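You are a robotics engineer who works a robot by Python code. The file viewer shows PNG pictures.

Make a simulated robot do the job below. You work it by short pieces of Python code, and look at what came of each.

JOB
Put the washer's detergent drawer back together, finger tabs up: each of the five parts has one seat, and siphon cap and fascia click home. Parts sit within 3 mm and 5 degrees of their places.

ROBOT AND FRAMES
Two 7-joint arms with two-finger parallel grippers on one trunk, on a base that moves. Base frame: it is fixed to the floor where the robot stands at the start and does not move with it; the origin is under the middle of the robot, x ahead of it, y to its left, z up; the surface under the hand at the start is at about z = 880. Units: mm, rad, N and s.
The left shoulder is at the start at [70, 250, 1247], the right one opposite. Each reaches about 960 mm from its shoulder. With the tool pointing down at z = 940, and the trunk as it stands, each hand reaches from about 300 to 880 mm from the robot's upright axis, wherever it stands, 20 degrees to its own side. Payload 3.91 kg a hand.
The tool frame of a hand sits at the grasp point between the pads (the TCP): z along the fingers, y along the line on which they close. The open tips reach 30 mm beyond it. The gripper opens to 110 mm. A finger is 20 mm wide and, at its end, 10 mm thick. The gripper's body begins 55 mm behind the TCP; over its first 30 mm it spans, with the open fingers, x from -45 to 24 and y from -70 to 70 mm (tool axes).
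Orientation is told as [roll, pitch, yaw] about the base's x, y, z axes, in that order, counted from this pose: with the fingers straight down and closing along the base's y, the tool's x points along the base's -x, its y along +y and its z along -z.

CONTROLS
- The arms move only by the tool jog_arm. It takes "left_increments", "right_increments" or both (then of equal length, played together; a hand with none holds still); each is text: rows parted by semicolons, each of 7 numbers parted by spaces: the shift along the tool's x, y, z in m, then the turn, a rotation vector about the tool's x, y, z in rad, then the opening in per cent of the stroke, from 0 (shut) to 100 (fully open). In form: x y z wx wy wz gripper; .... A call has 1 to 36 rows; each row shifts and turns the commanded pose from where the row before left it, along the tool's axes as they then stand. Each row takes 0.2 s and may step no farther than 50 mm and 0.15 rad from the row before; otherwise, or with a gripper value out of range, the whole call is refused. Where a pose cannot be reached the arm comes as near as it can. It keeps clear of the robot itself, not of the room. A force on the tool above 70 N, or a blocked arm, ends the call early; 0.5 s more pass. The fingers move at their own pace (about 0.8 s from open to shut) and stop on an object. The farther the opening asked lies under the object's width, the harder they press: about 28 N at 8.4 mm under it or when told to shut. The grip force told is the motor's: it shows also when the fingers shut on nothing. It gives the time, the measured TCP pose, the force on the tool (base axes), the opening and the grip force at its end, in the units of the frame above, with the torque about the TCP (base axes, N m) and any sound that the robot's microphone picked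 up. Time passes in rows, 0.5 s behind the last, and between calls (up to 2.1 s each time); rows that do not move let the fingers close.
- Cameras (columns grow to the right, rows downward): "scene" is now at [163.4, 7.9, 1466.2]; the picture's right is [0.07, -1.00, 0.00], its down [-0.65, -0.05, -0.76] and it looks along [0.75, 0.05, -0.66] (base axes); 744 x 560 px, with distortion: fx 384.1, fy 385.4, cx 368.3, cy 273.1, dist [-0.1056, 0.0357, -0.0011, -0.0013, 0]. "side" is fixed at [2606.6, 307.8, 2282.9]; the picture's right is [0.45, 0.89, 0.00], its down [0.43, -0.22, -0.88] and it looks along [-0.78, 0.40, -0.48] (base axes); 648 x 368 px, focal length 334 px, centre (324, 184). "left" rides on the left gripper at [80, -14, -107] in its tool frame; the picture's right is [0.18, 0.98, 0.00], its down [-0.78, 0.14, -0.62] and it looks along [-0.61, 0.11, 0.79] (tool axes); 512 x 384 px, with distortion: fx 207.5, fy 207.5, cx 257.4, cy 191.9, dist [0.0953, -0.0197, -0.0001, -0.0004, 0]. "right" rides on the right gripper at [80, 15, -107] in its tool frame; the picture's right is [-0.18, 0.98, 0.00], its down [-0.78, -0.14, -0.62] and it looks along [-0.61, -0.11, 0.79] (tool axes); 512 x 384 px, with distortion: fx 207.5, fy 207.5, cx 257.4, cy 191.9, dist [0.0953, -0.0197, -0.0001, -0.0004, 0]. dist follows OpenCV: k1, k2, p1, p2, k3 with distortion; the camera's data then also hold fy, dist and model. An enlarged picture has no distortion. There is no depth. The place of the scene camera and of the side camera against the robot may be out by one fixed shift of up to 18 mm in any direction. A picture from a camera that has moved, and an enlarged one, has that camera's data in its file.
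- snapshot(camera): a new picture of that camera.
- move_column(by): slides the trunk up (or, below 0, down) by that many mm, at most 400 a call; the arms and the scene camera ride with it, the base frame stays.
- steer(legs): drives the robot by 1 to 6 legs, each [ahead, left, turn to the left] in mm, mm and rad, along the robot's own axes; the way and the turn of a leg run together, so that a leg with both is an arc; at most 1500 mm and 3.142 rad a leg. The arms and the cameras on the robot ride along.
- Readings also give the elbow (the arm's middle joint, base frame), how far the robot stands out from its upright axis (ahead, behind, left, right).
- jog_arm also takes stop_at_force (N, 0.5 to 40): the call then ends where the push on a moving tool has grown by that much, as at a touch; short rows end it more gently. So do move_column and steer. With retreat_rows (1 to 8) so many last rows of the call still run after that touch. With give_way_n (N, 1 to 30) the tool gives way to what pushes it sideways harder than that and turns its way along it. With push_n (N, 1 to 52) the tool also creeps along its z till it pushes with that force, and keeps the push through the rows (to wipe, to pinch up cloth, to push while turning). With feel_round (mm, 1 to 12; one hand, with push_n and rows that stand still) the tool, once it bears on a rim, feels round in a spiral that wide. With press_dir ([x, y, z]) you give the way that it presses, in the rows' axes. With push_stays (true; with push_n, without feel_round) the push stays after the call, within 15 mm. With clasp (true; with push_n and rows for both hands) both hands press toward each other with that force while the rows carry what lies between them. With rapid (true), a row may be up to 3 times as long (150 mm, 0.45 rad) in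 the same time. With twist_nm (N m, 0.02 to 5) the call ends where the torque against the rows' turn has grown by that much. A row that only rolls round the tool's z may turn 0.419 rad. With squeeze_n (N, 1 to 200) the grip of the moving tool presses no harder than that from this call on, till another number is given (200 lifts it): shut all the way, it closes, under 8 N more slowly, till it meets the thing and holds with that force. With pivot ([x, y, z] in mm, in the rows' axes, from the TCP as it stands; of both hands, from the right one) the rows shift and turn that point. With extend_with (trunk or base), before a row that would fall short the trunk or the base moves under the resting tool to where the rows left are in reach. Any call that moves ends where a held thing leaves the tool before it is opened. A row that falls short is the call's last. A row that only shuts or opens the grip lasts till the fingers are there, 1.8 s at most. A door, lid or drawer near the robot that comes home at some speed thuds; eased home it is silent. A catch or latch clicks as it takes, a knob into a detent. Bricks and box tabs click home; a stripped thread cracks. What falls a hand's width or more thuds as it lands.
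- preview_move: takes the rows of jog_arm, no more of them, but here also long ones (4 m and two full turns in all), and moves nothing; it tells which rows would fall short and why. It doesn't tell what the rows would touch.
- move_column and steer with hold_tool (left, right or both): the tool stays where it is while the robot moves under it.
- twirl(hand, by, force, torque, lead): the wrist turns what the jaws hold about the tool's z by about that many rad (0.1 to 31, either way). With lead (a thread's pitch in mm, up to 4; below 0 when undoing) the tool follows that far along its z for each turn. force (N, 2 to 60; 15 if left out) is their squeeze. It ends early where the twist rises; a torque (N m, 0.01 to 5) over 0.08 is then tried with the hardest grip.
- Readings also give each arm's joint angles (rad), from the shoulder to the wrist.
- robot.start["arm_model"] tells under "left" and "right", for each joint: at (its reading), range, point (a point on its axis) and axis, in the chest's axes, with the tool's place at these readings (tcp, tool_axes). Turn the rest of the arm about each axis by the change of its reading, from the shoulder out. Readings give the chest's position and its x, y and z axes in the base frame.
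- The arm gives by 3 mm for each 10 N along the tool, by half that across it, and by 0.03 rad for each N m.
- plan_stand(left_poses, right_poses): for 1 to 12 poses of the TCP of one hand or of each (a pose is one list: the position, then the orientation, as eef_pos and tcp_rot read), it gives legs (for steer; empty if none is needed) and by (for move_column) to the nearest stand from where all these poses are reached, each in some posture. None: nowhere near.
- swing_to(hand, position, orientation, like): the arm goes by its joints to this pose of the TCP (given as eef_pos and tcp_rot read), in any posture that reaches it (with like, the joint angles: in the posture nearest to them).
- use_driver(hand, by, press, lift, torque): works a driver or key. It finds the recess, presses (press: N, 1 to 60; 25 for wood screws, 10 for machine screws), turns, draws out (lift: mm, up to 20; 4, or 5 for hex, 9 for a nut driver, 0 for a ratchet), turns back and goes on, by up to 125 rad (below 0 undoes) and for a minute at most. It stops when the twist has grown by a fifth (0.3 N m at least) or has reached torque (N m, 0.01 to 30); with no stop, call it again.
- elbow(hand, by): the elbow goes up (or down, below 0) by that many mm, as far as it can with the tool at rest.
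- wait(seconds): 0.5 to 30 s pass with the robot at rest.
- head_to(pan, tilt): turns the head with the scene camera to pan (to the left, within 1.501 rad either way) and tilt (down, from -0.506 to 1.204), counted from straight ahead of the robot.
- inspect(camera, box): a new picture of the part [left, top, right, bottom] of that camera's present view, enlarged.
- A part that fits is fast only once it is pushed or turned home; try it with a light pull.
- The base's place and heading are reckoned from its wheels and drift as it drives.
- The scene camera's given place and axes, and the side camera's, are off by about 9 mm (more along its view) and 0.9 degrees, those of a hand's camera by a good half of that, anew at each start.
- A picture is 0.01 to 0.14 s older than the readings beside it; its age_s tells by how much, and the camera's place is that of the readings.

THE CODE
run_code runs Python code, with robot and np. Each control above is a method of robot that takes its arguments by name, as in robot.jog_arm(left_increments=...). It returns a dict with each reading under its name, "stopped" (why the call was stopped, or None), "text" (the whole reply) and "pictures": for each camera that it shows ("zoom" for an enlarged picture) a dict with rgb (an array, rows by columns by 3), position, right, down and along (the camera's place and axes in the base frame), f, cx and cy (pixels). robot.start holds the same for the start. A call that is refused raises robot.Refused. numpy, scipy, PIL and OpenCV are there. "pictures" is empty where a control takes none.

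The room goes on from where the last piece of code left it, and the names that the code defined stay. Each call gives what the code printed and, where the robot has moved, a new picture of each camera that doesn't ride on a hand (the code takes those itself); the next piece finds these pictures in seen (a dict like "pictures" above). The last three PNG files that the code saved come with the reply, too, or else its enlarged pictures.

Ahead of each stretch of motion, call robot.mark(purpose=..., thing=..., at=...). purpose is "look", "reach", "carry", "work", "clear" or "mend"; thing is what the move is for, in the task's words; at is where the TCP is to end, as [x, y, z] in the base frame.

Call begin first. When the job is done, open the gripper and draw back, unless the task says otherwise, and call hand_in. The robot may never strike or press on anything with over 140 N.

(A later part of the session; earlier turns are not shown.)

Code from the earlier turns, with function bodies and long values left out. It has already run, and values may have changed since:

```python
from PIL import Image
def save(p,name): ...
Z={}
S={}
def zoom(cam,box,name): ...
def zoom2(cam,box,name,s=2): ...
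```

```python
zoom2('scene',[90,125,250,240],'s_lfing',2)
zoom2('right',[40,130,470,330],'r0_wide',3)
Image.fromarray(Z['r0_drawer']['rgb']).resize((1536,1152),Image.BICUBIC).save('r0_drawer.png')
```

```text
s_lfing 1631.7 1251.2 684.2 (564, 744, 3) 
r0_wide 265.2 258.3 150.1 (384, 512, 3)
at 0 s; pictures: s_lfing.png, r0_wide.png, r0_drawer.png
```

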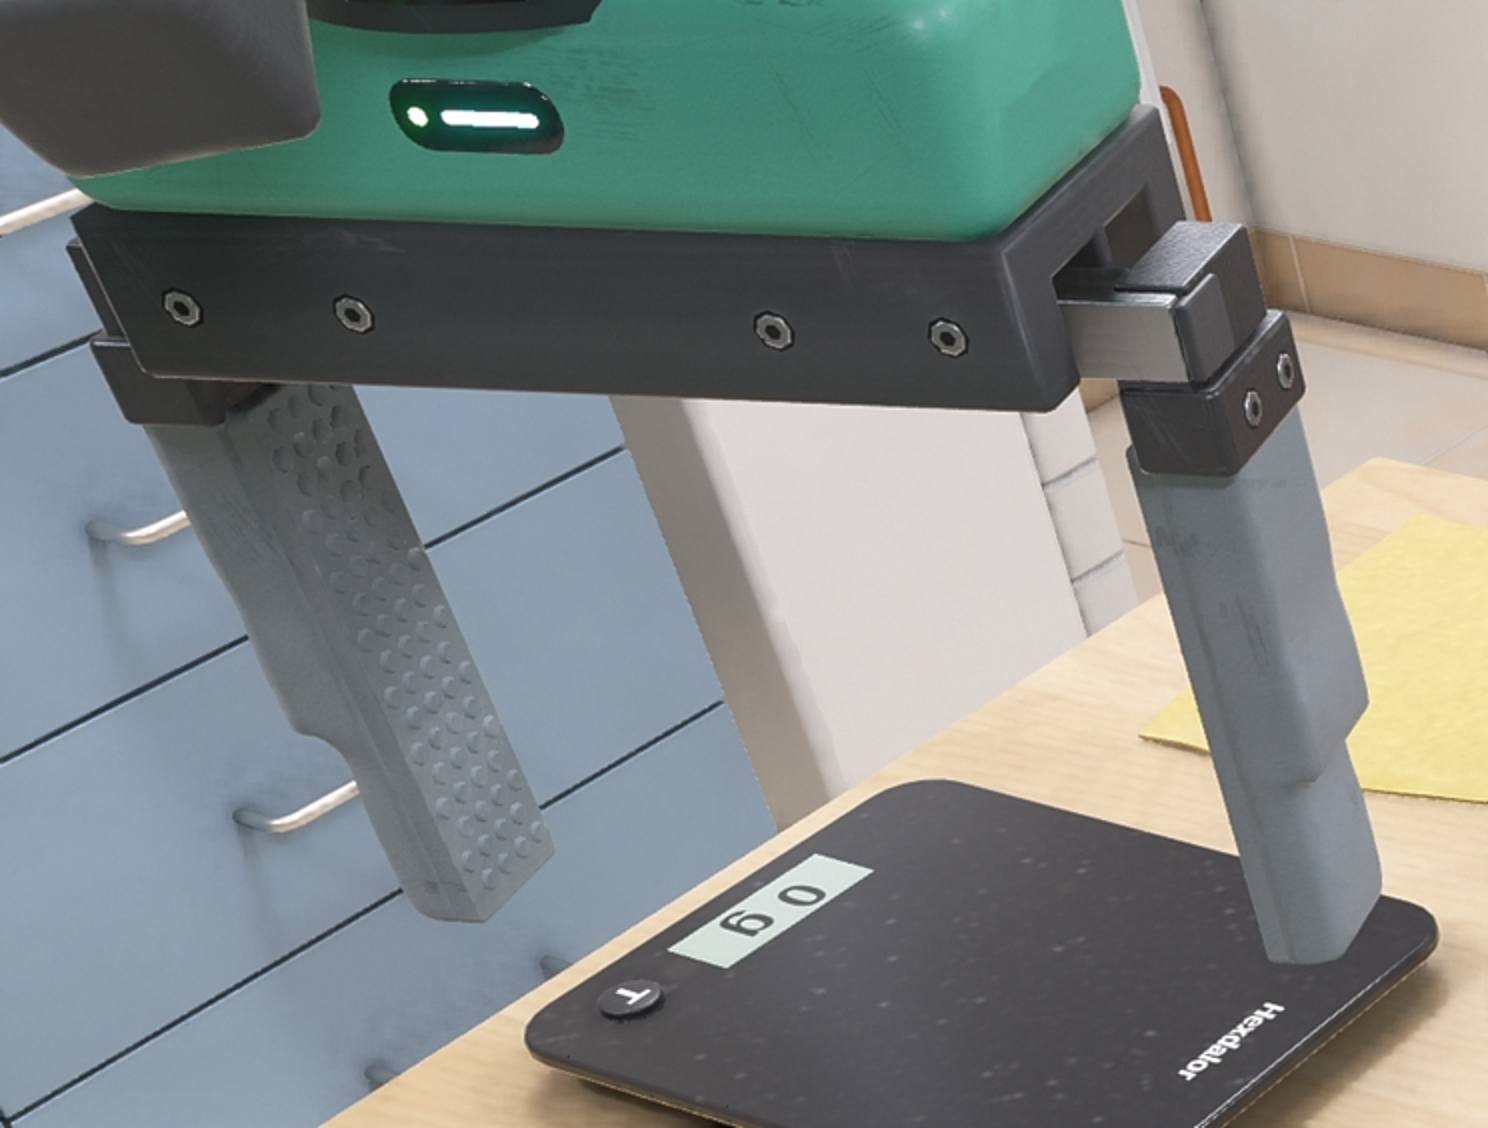

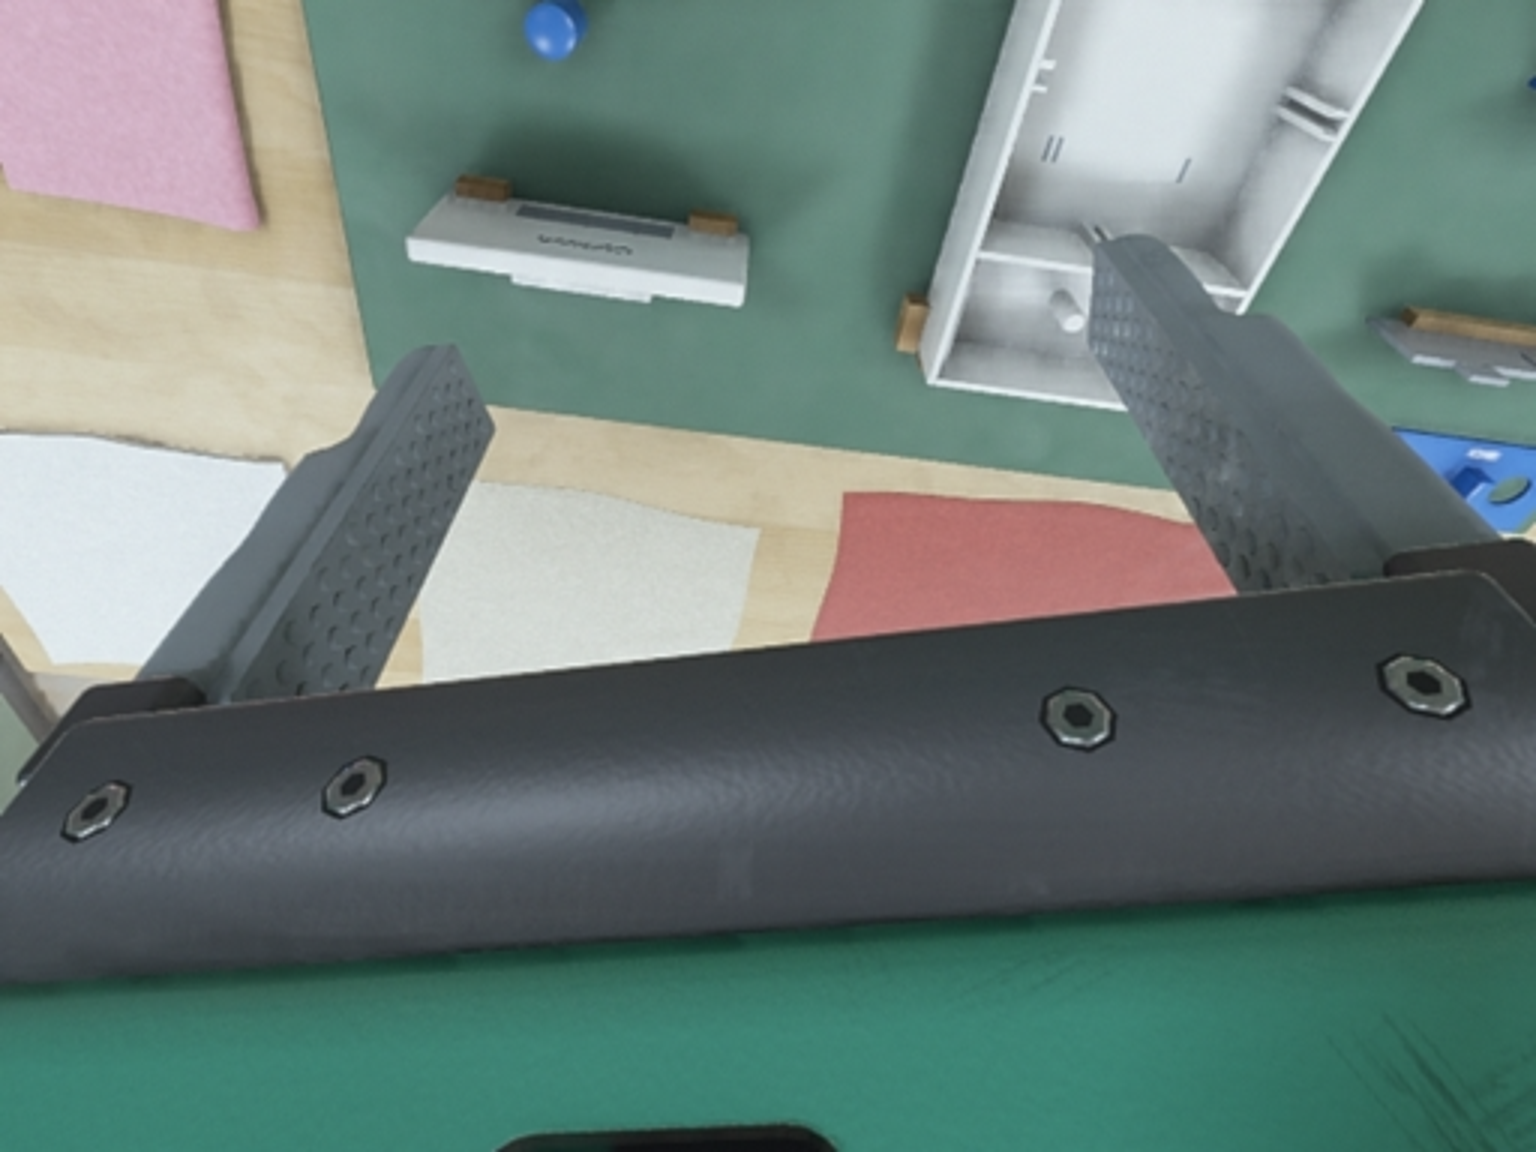

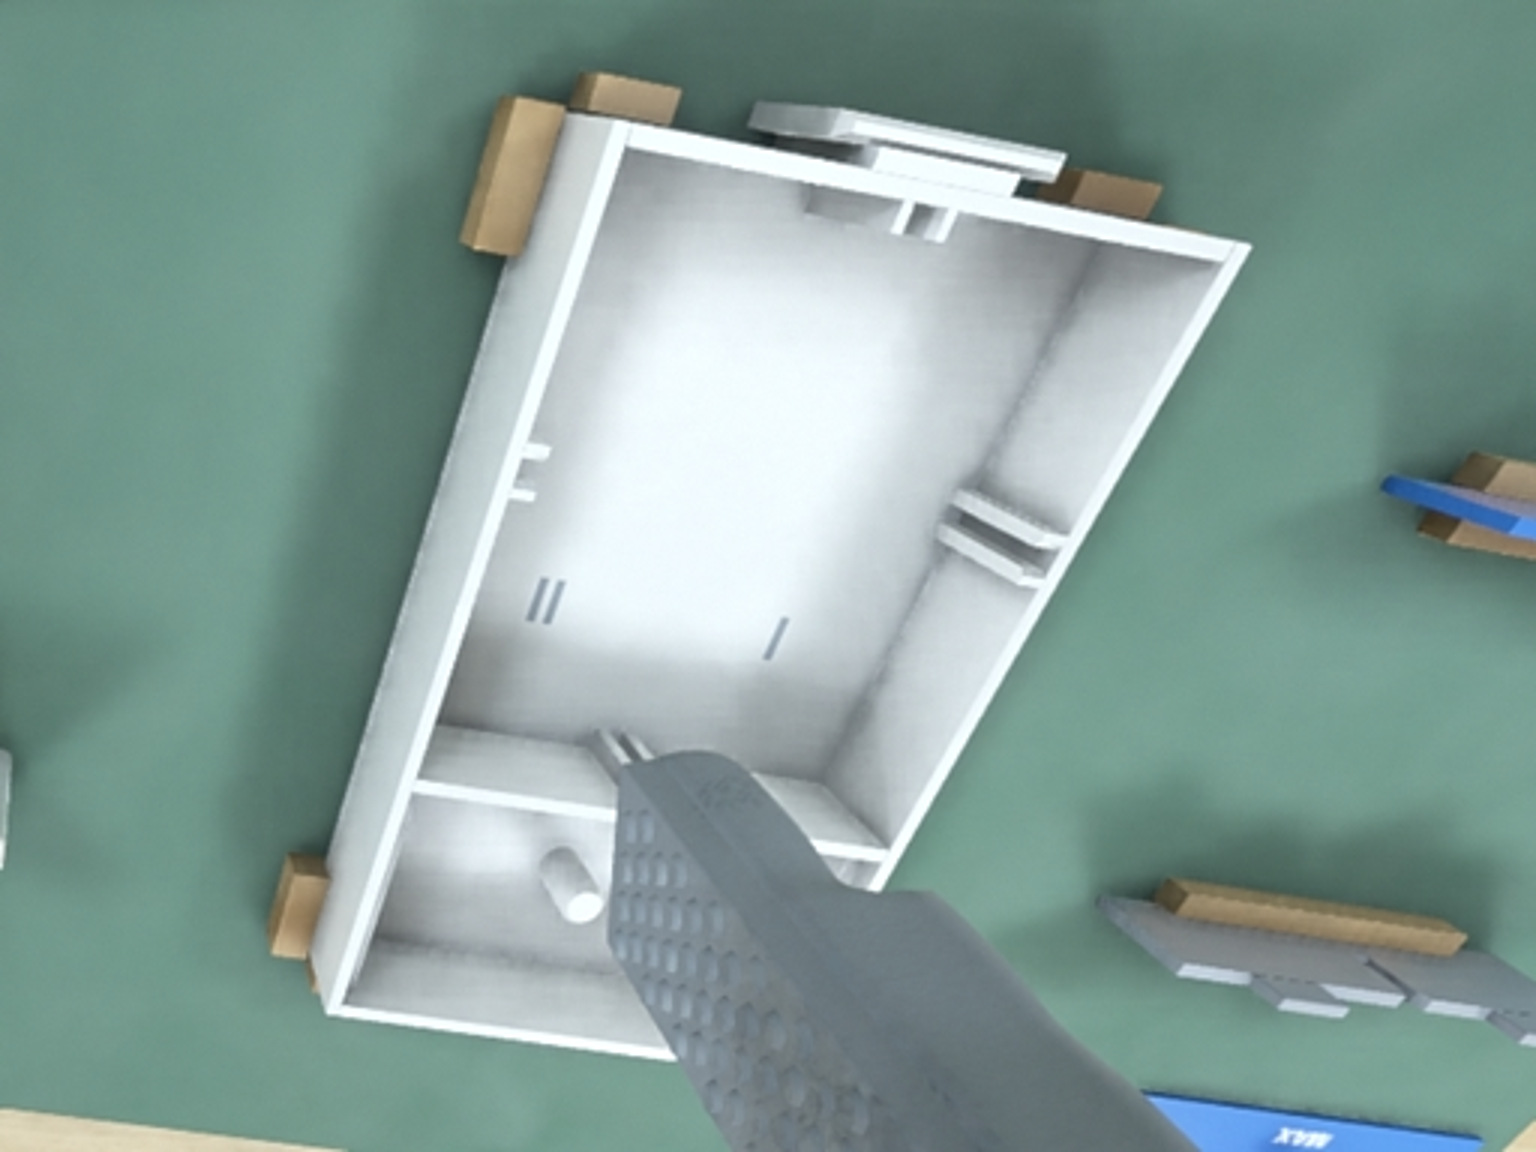

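```python
from scipy.spatial.transform import Rotation as Rot
from scipy.optimize import least_squares
np.set_printoptions(precision=2,suppress=True,linewidth=160)
R0=np.diag([-1.,1,-1])
def Rtool(rpy): return Rot.from_euler('xyz',rpy).as_matrix()@R0
last=dict(robot.start)
def state(r): return {h:(np.array(r[h+'_eef_pos'],float),Rtool(r[h+'_tcp_rot']),float(r[h+'_gripper_width'])) for h in ['left','right']}
for n,p in Z.items():
    p.setdefault('cam','scene'); p['st']=state(last); p['k']=0
def camR(p):
    M=np.stack([p['right'],p['down'],p['along']],1); U,_,Vt=np.linalg.svd(M); return U@Vt
for h in ['left','right']:
    P,R,w=state(last)[h]; p=S[h]
    print(h,R.T@(p['position']-P)); print(np.round(R.T@camR(p),4).tolist())
    print(repr(last[h+'_eef_pos']),repr(last[h+'_tcp_rot']))
def campose(p,c):
    R=camR(p); return p['position']+R@c[:3], R@Rot.from_rotvec(c[3:]).as_matrix()
def proj(p,X,c):
    P,R=campose(p,c); q=(np.atleast_2d(X)-P)@R
    return np.stack([p['cx']+p['f']*q[:,0]/q[:,2],p['cy']+p['f']*q[:,1]/q[:,2]],1)
def nat(xy,s): return (np.array(xy,float)+.5)/s-.5
OBS=[]
def ob(img,s,**kw):
    for k,v in kw.items(): OBS.append((img,k,nat(v,s)))
ob('s_front',1,FL=(62,148),FR=(610,366))
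ob('s_rear',1,RL=(182,77),RR=(654,219),tube=(360.5,278))
ob('l0_drawer',2,FL=(741,164),RL=(583,731),RR=(189,565),I=(593,397),IIa=(408,300),IIb=(393,292),tube=(431,553))
ob('r0_drawer',3,FR=(614,119),FL=(1252,244),RR=(327,1015),I=(776,638),IIa=(554,602),IIb=(538,600),tube=(584,906),gRB=(1177,976),mFR=(1145,1095),mFL=(1481,1140))
ob('s_mid',1,I=(318.5,169),IIa=(536,247),IIb=(553,252.5))
ob('s_blue',1,bLF=(83,147),bLB=(94,137),bRB=(552,308),bRFb=(572,431))
ob('l0_parts',2,bRB=(391,95),bLB=(738,293),bLF=(744,284),bRFb=(407,53),gRB=(247,405),gLB=(569,554),gRFb=(270,349),mFR=(341,537),mFL=(597,650),mRR=(285,638),mRL=(532,738))
ob('s_grey',1,gLB=(142,241),gRB=(567,377),gRFb=(575,496),mFL=(153,171),mFR=(517,282),mRR=(626,154),mRL=(275,54))
OBS=[o for o in OBS if not(o[0]=='r0_drawer' and o[1]=='mFR')]
ob('s_fascia',1,f1=(219,177),f2=(451,252),f3=(438,277),f4=(210,202),chL=(266,87),chR=(464,148))
ob('r0_fascia',1,f1=(371,171),f2=(177,143),f3=(185,129.5),f4=(374,157),chL=(345,249.5),chR=(173,227))
FO=[('l0_fing',3,'left',1,-1,(365,325)),('l0_fing',3,'left',-1,-1,(367,450)),('l0_fing',3,'left',1,1,(1160,463)),('l0_fing',3,'left',-1,1,(1113,568)),
('r0_fing',3,'right',1,-1,(338,470)),('r0_fing',3,'right',-1,-1,(390,582)),('r0_fing',3,'right',1,1,(1173,340)),('r0_fing',3,'right',-1,1,(1166,472)),
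('s_rfing',2,'right',1,1,(178,875)),('s_rfing',2,'right',1,-1,(1012,922)),('s_rfing',2,'right',-1,-1,(966,831)),
('s_lfing',2,'left',1,1,(484,921)),('s_lfing',2,'left',-1,1,(554,852)),('s_lfing',2,'left',1,-1,(1269,961))]
SO=[('l0_fing',3,'left',[(143,777),(474,818),(1196,906),(1465,938)]),('s_lfing',2,'left',[(948,338),(773,331),(354,314),(182,308)]),
('r0_wide',3,'right',[(96,811),(354,787),(1078,717),(1423,686)]),('s_rfing',2,'right',[(1277,386),(1086,377),(624,355),(437,346)])]
def ray(p,xy,c):
    P,R=campose(p,c); d=R@np.array([(xy[0]-p['cx'])/p['f'],(xy[1]-p['cy'])/p['f'],1]); return P,d/np.linalg.norm(d)
def tri(rays):
    A=sum(np.eye(3)-np.outer(d,d) for P,d in rays); b=sum((np.eye(3)-np.outer(d,d))@P for P,d in rays); return np.linalg.solve(A,b)
names=sorted({o[1] for o in OBS})
X0=np.array([tri([ray(Z[i],xy,np.zeros(6)) for i,k,xy in OBS if k==n]) for n in names])
cams=['scene','left','right']
def res(x,show=False):
    C={c:x[6*i:6*i+6] for i,c in enumerate(cams)}; a,d,zt=x[18:21]; sc={'left':x[21:25],'right':x[25:29]}; X=x[29:].reshape(-1,3)
    r=[]
    for i,k,xy in OBS:
        e=proj(Z[i],X[names.index(k)],C[Z[i]['cam']])[0]-xy; r+=list(e/0.7)
        if show and np.abs(e).max()>1: print(i,k,e)
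    for i,s,h,sx,sy,xy in FO:
        P,R,w=Z[i]['st'][h]; e=proj(Z[i],P+R@np.array([sx*a,sy*(w/2+d),zt]),C[Z[i]['cam']])[0]-nat(xy,s); r+=list(e/(2 if i[0]=='s' else 0.8))
        if show: print(i,sx,sy,e)
    for i,s,h,xys in SO:
        P,R,w=Z[i]['st'][h]; sx,s1,s2,sz=sc[h]
        for y,xy in zip([-s2,-s1,s1,s2],xys):
            e=proj(Z[i],P+R@np.array([sx,y,sz]),C[Z[i]['cam']])[0]-nat(xy,s); r+=list(e/(2 if i[0]=='s' else 0.8))
            if show: print(i,'screw',e)
    for c in cams: r+=list(C[c][:3]/(15 if c=='scene' else 8))+list(C[c][3:]/0.015)
    r+=[(a-10)/2,d/1,(zt-30)/0.5]
    return np.array(r)
x0=np.r_[np.zeros(18),10,0,30,24,28,52,-62,40,28,52,-62,X0.ravel()]
sol=least_squares(res,x0,x_scale='jac'); x=sol.x; res(x,True)
print(sol.cost)
for i,c in enumerate(cams): print(c,x[6*i:6*i+3],np.degrees(x[6*i+3:6*i+6]))
print(x[18:29]); PT=dict(zip(names,x[29:].reshape(-1,3)))
for n in names: print(n,PT[n])
C={c:x[6*i:6*i+6].copy() for i,c in enumerate(cams)}
```

```text
left [  81.31  -14.7  -107.72]
[[0.1774, -0.7756, -0.6058], [0.9841, 0.1411, 0.1075], [0.0021, -0.6153, 0.7883]]
[535.3, 254.2, 1234.2] [0.0, 0.001, 0.0]
right [  82.12   14.59 -106.27]
[[-0.1797, -0.7738, -0.6074], [0.9837, -0.1417, -0.1104], [-0.0007, -0.6173, 0.7867]]
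[480.7, -143.0, 1213.1] [-0.001, 0.003, 0.0]
l0_fing 1 -1 [0.24 0.26]
l0_fing -1 -1 [ 0.01 -0.08]
l0_fing 1 1 [ 0.14 -0.52]
l0_fing -1 1 [-0.47 -0.06]
r0_fing 1 -1 [-0.14  0.69]
r0_fing -1 -1 [0.35 0.02]
r0_fing 1 1 [ 0.61 -0.17]
r0_fing -1 1 [-0.26 -0.75]
s_rfing 1 1 [-0.42  0.06]
s_rfing 1 -1 [ 0.04 -0.05]
s_rfing -1 -1 [-0.33 -1.05]
s_lfing 1 1 [-0.26  0.3 ]
s_lfing -1 1 [ 0.72 -1.66]
s_lfing 1 -1 [-0.01  0.16]
l0_fing screw [-0.04 -0.27]
l0_fing screw [ 0.13 -0.27]
l0_fing screw [0.09 0.16]
l0_fing screw [-0.08  0.56]
s_lfing screw [-0.18  0.36]
s_lfing screw [0.02 0.32]
s_lfing screw [-0.01  0.31]
s_lfing screw [ 0.38 -0.17]
r0_wide screw [0.02 0.04]
r0_wide screw [-0.06 -0.1 ]
r0_wide screw [-0.05  0.35]
r0_wide screw [-0.15 -0.21]
s_rfing screw [ 0.86 -0.11]
s_rfing screw [ 0.35 -0.07]
s_rfing screw [0.06 0.17]
s_rfing screw [-0.29  0.31]
16.057946589885383
scene [4.85 6.09 6.91] [-0.05 -0.01 -0.61]
left [-3.22  4.18 -8.91] [ 0.35  0.7  -0.2 ]
right [ 1.41  1.07 16.14] [ 0.22 -0.03 -0.46]
[  9.51   0.94  29.98  22.92  25.17  45.95 -64.16  23.29  25.3   46.06 -64.12]
FL [488.83 123.22 940.53]
FR [441.56 -16.78 940.49]
I [580.05  51.72 894.61]
IIa [558.43 -12.56 894.4 ]
IIb [556.75 -17.39 894.75]
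RL [706.28  50.14 938.7 ]
RR [658.28 -90.18 939.55]
bLB [611.98 342.13 935.8 ]
bLF [608.07 343.21 936.24]
bRB [567.08 210.28 936.53]
bRFb [563.7  211.93 892.36]
chL [ 581.63 -225.43  944.78]
chR [ 560.94 -290.61  943.52]
f1 [ 563.36 -212.91  913.53]
f2 [ 537.86 -288.79  913.63]
f3 [ 538.24 -289.87  897.05]
f4 [ 563.72 -213.63  897.26]
gLB [737.34 304.84 935.76]
gRB [691.12 168.47 935.83]
gRFb [688.03 170.17 890.95]
mFL [821.43 338.59 890.78]
mFR [777.17 207.05 891.26]
mRL [888.55 317.57 889.72]
mRR [843.02 185.02 891.09]
tube [644.03  -7.18 922.3 ]
at 0 s; pictures: none, as the robot has not moved
```

```python
def show(name,s=2,box=None,out=None):
    im=Image.fromarray(Z[name]['rgb'])
    if box: im=im.crop(box)
    im.resize((im.width*s,im.height*s),Image.BICUBIC).save((out or name)+'.png')
show('s_mid');show('s_rear');show('s_front')
```

```text
at 0 s; pictures: s_mid.png, s_rear.png, s_front.png
```

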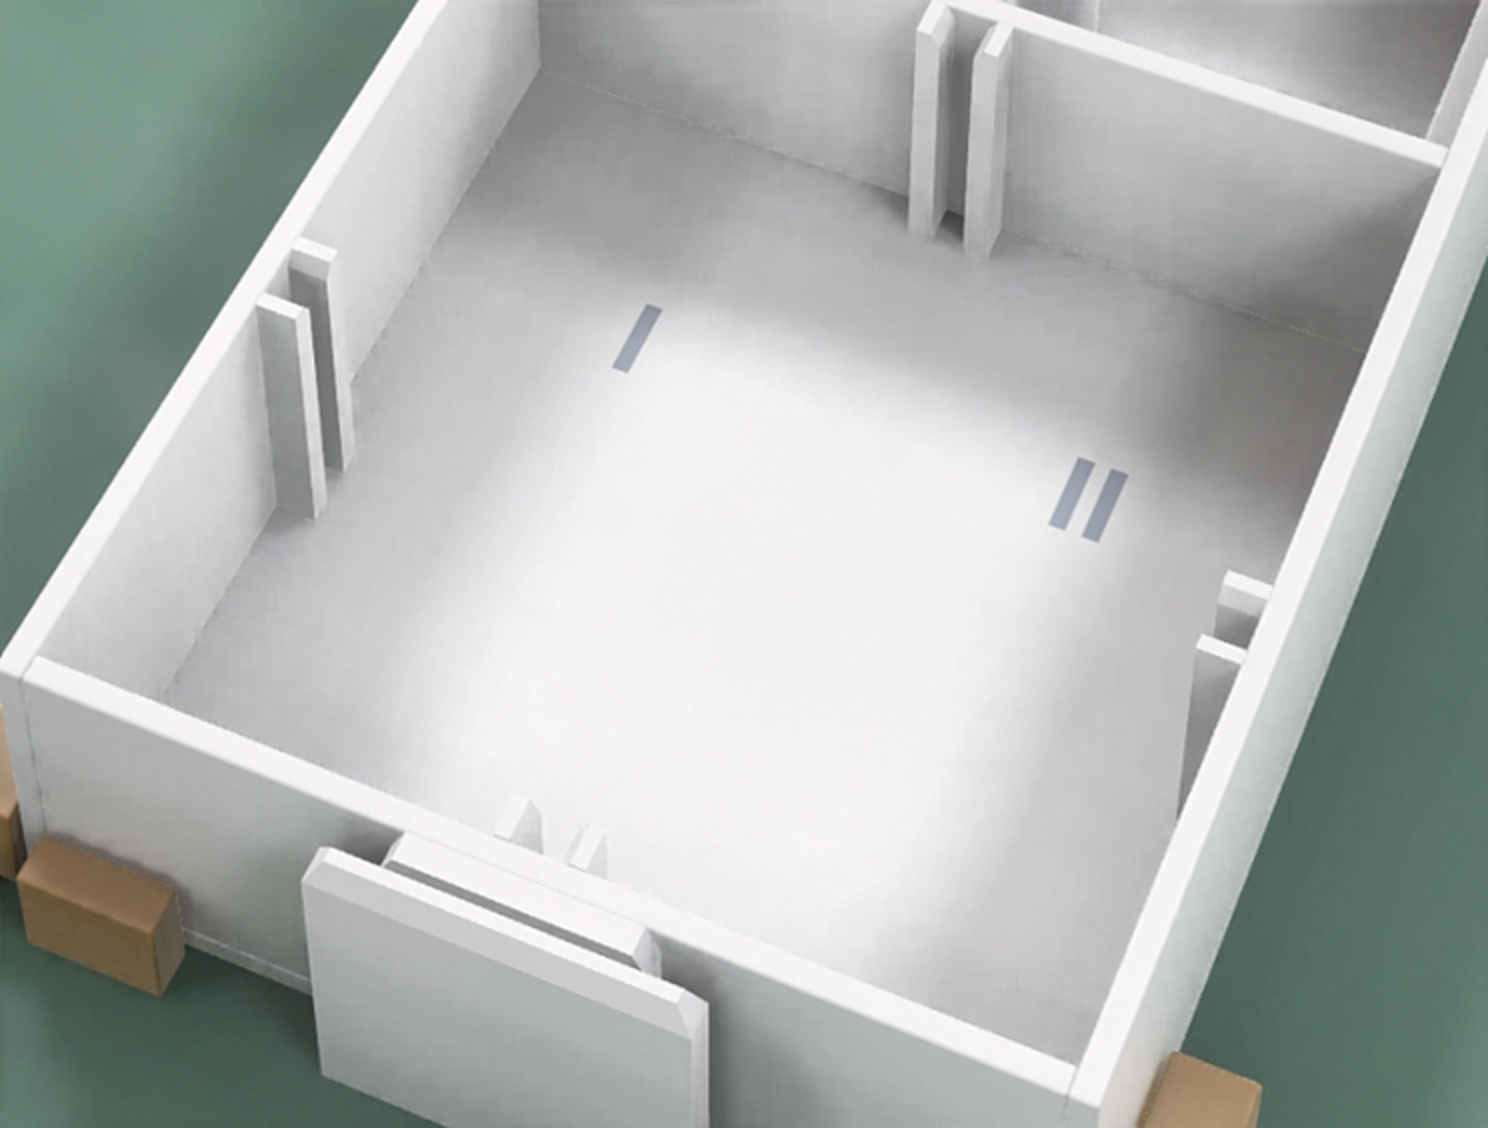

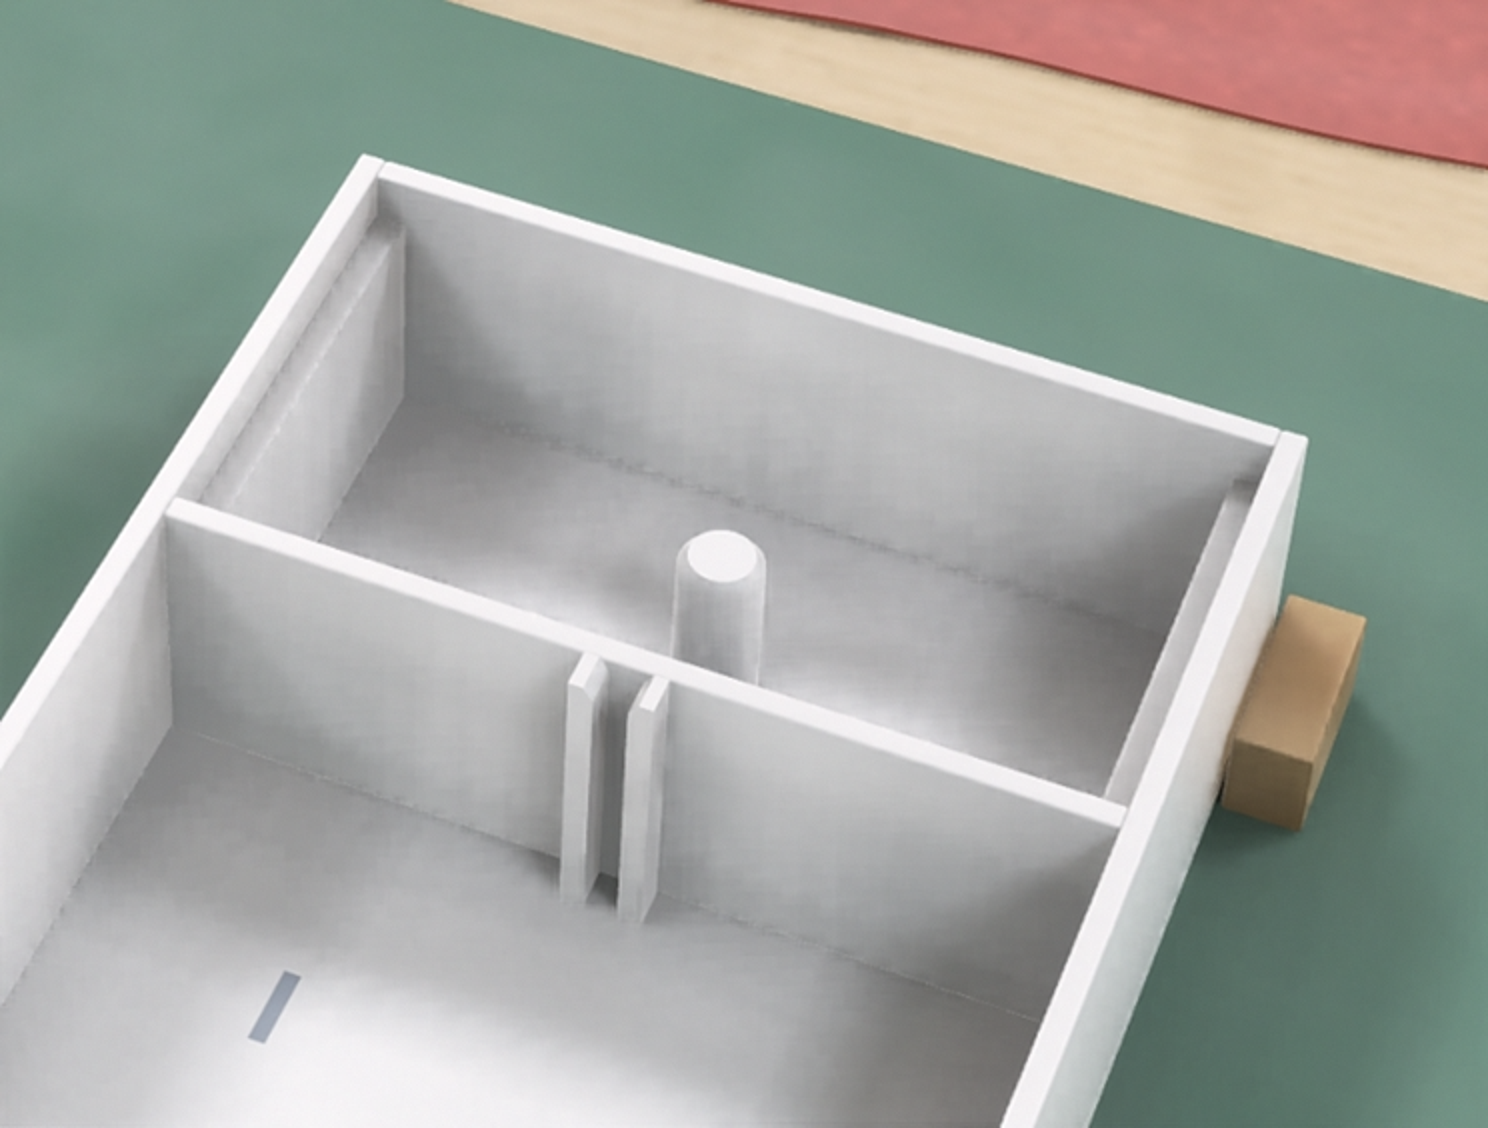

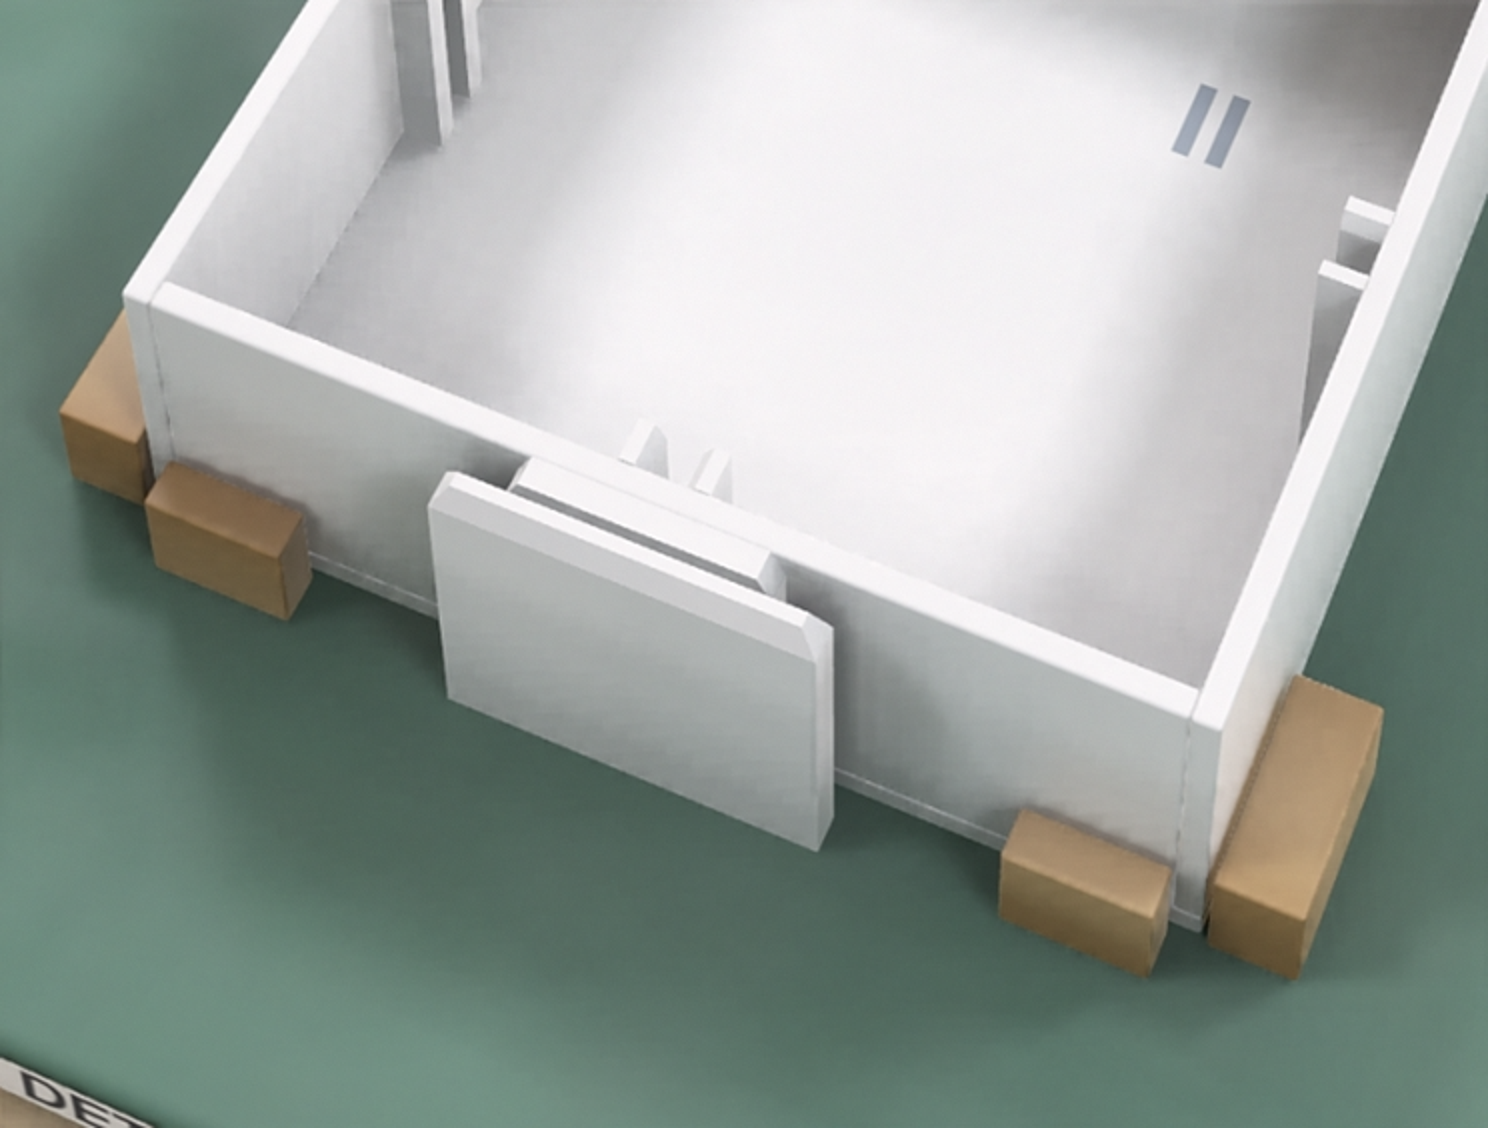

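```python
show('s_blue');show('s_grey');show('s_fascia')
```

```text
at 0 s; pictures: s_blue.png, s_grey.png, s_fascia.png
```

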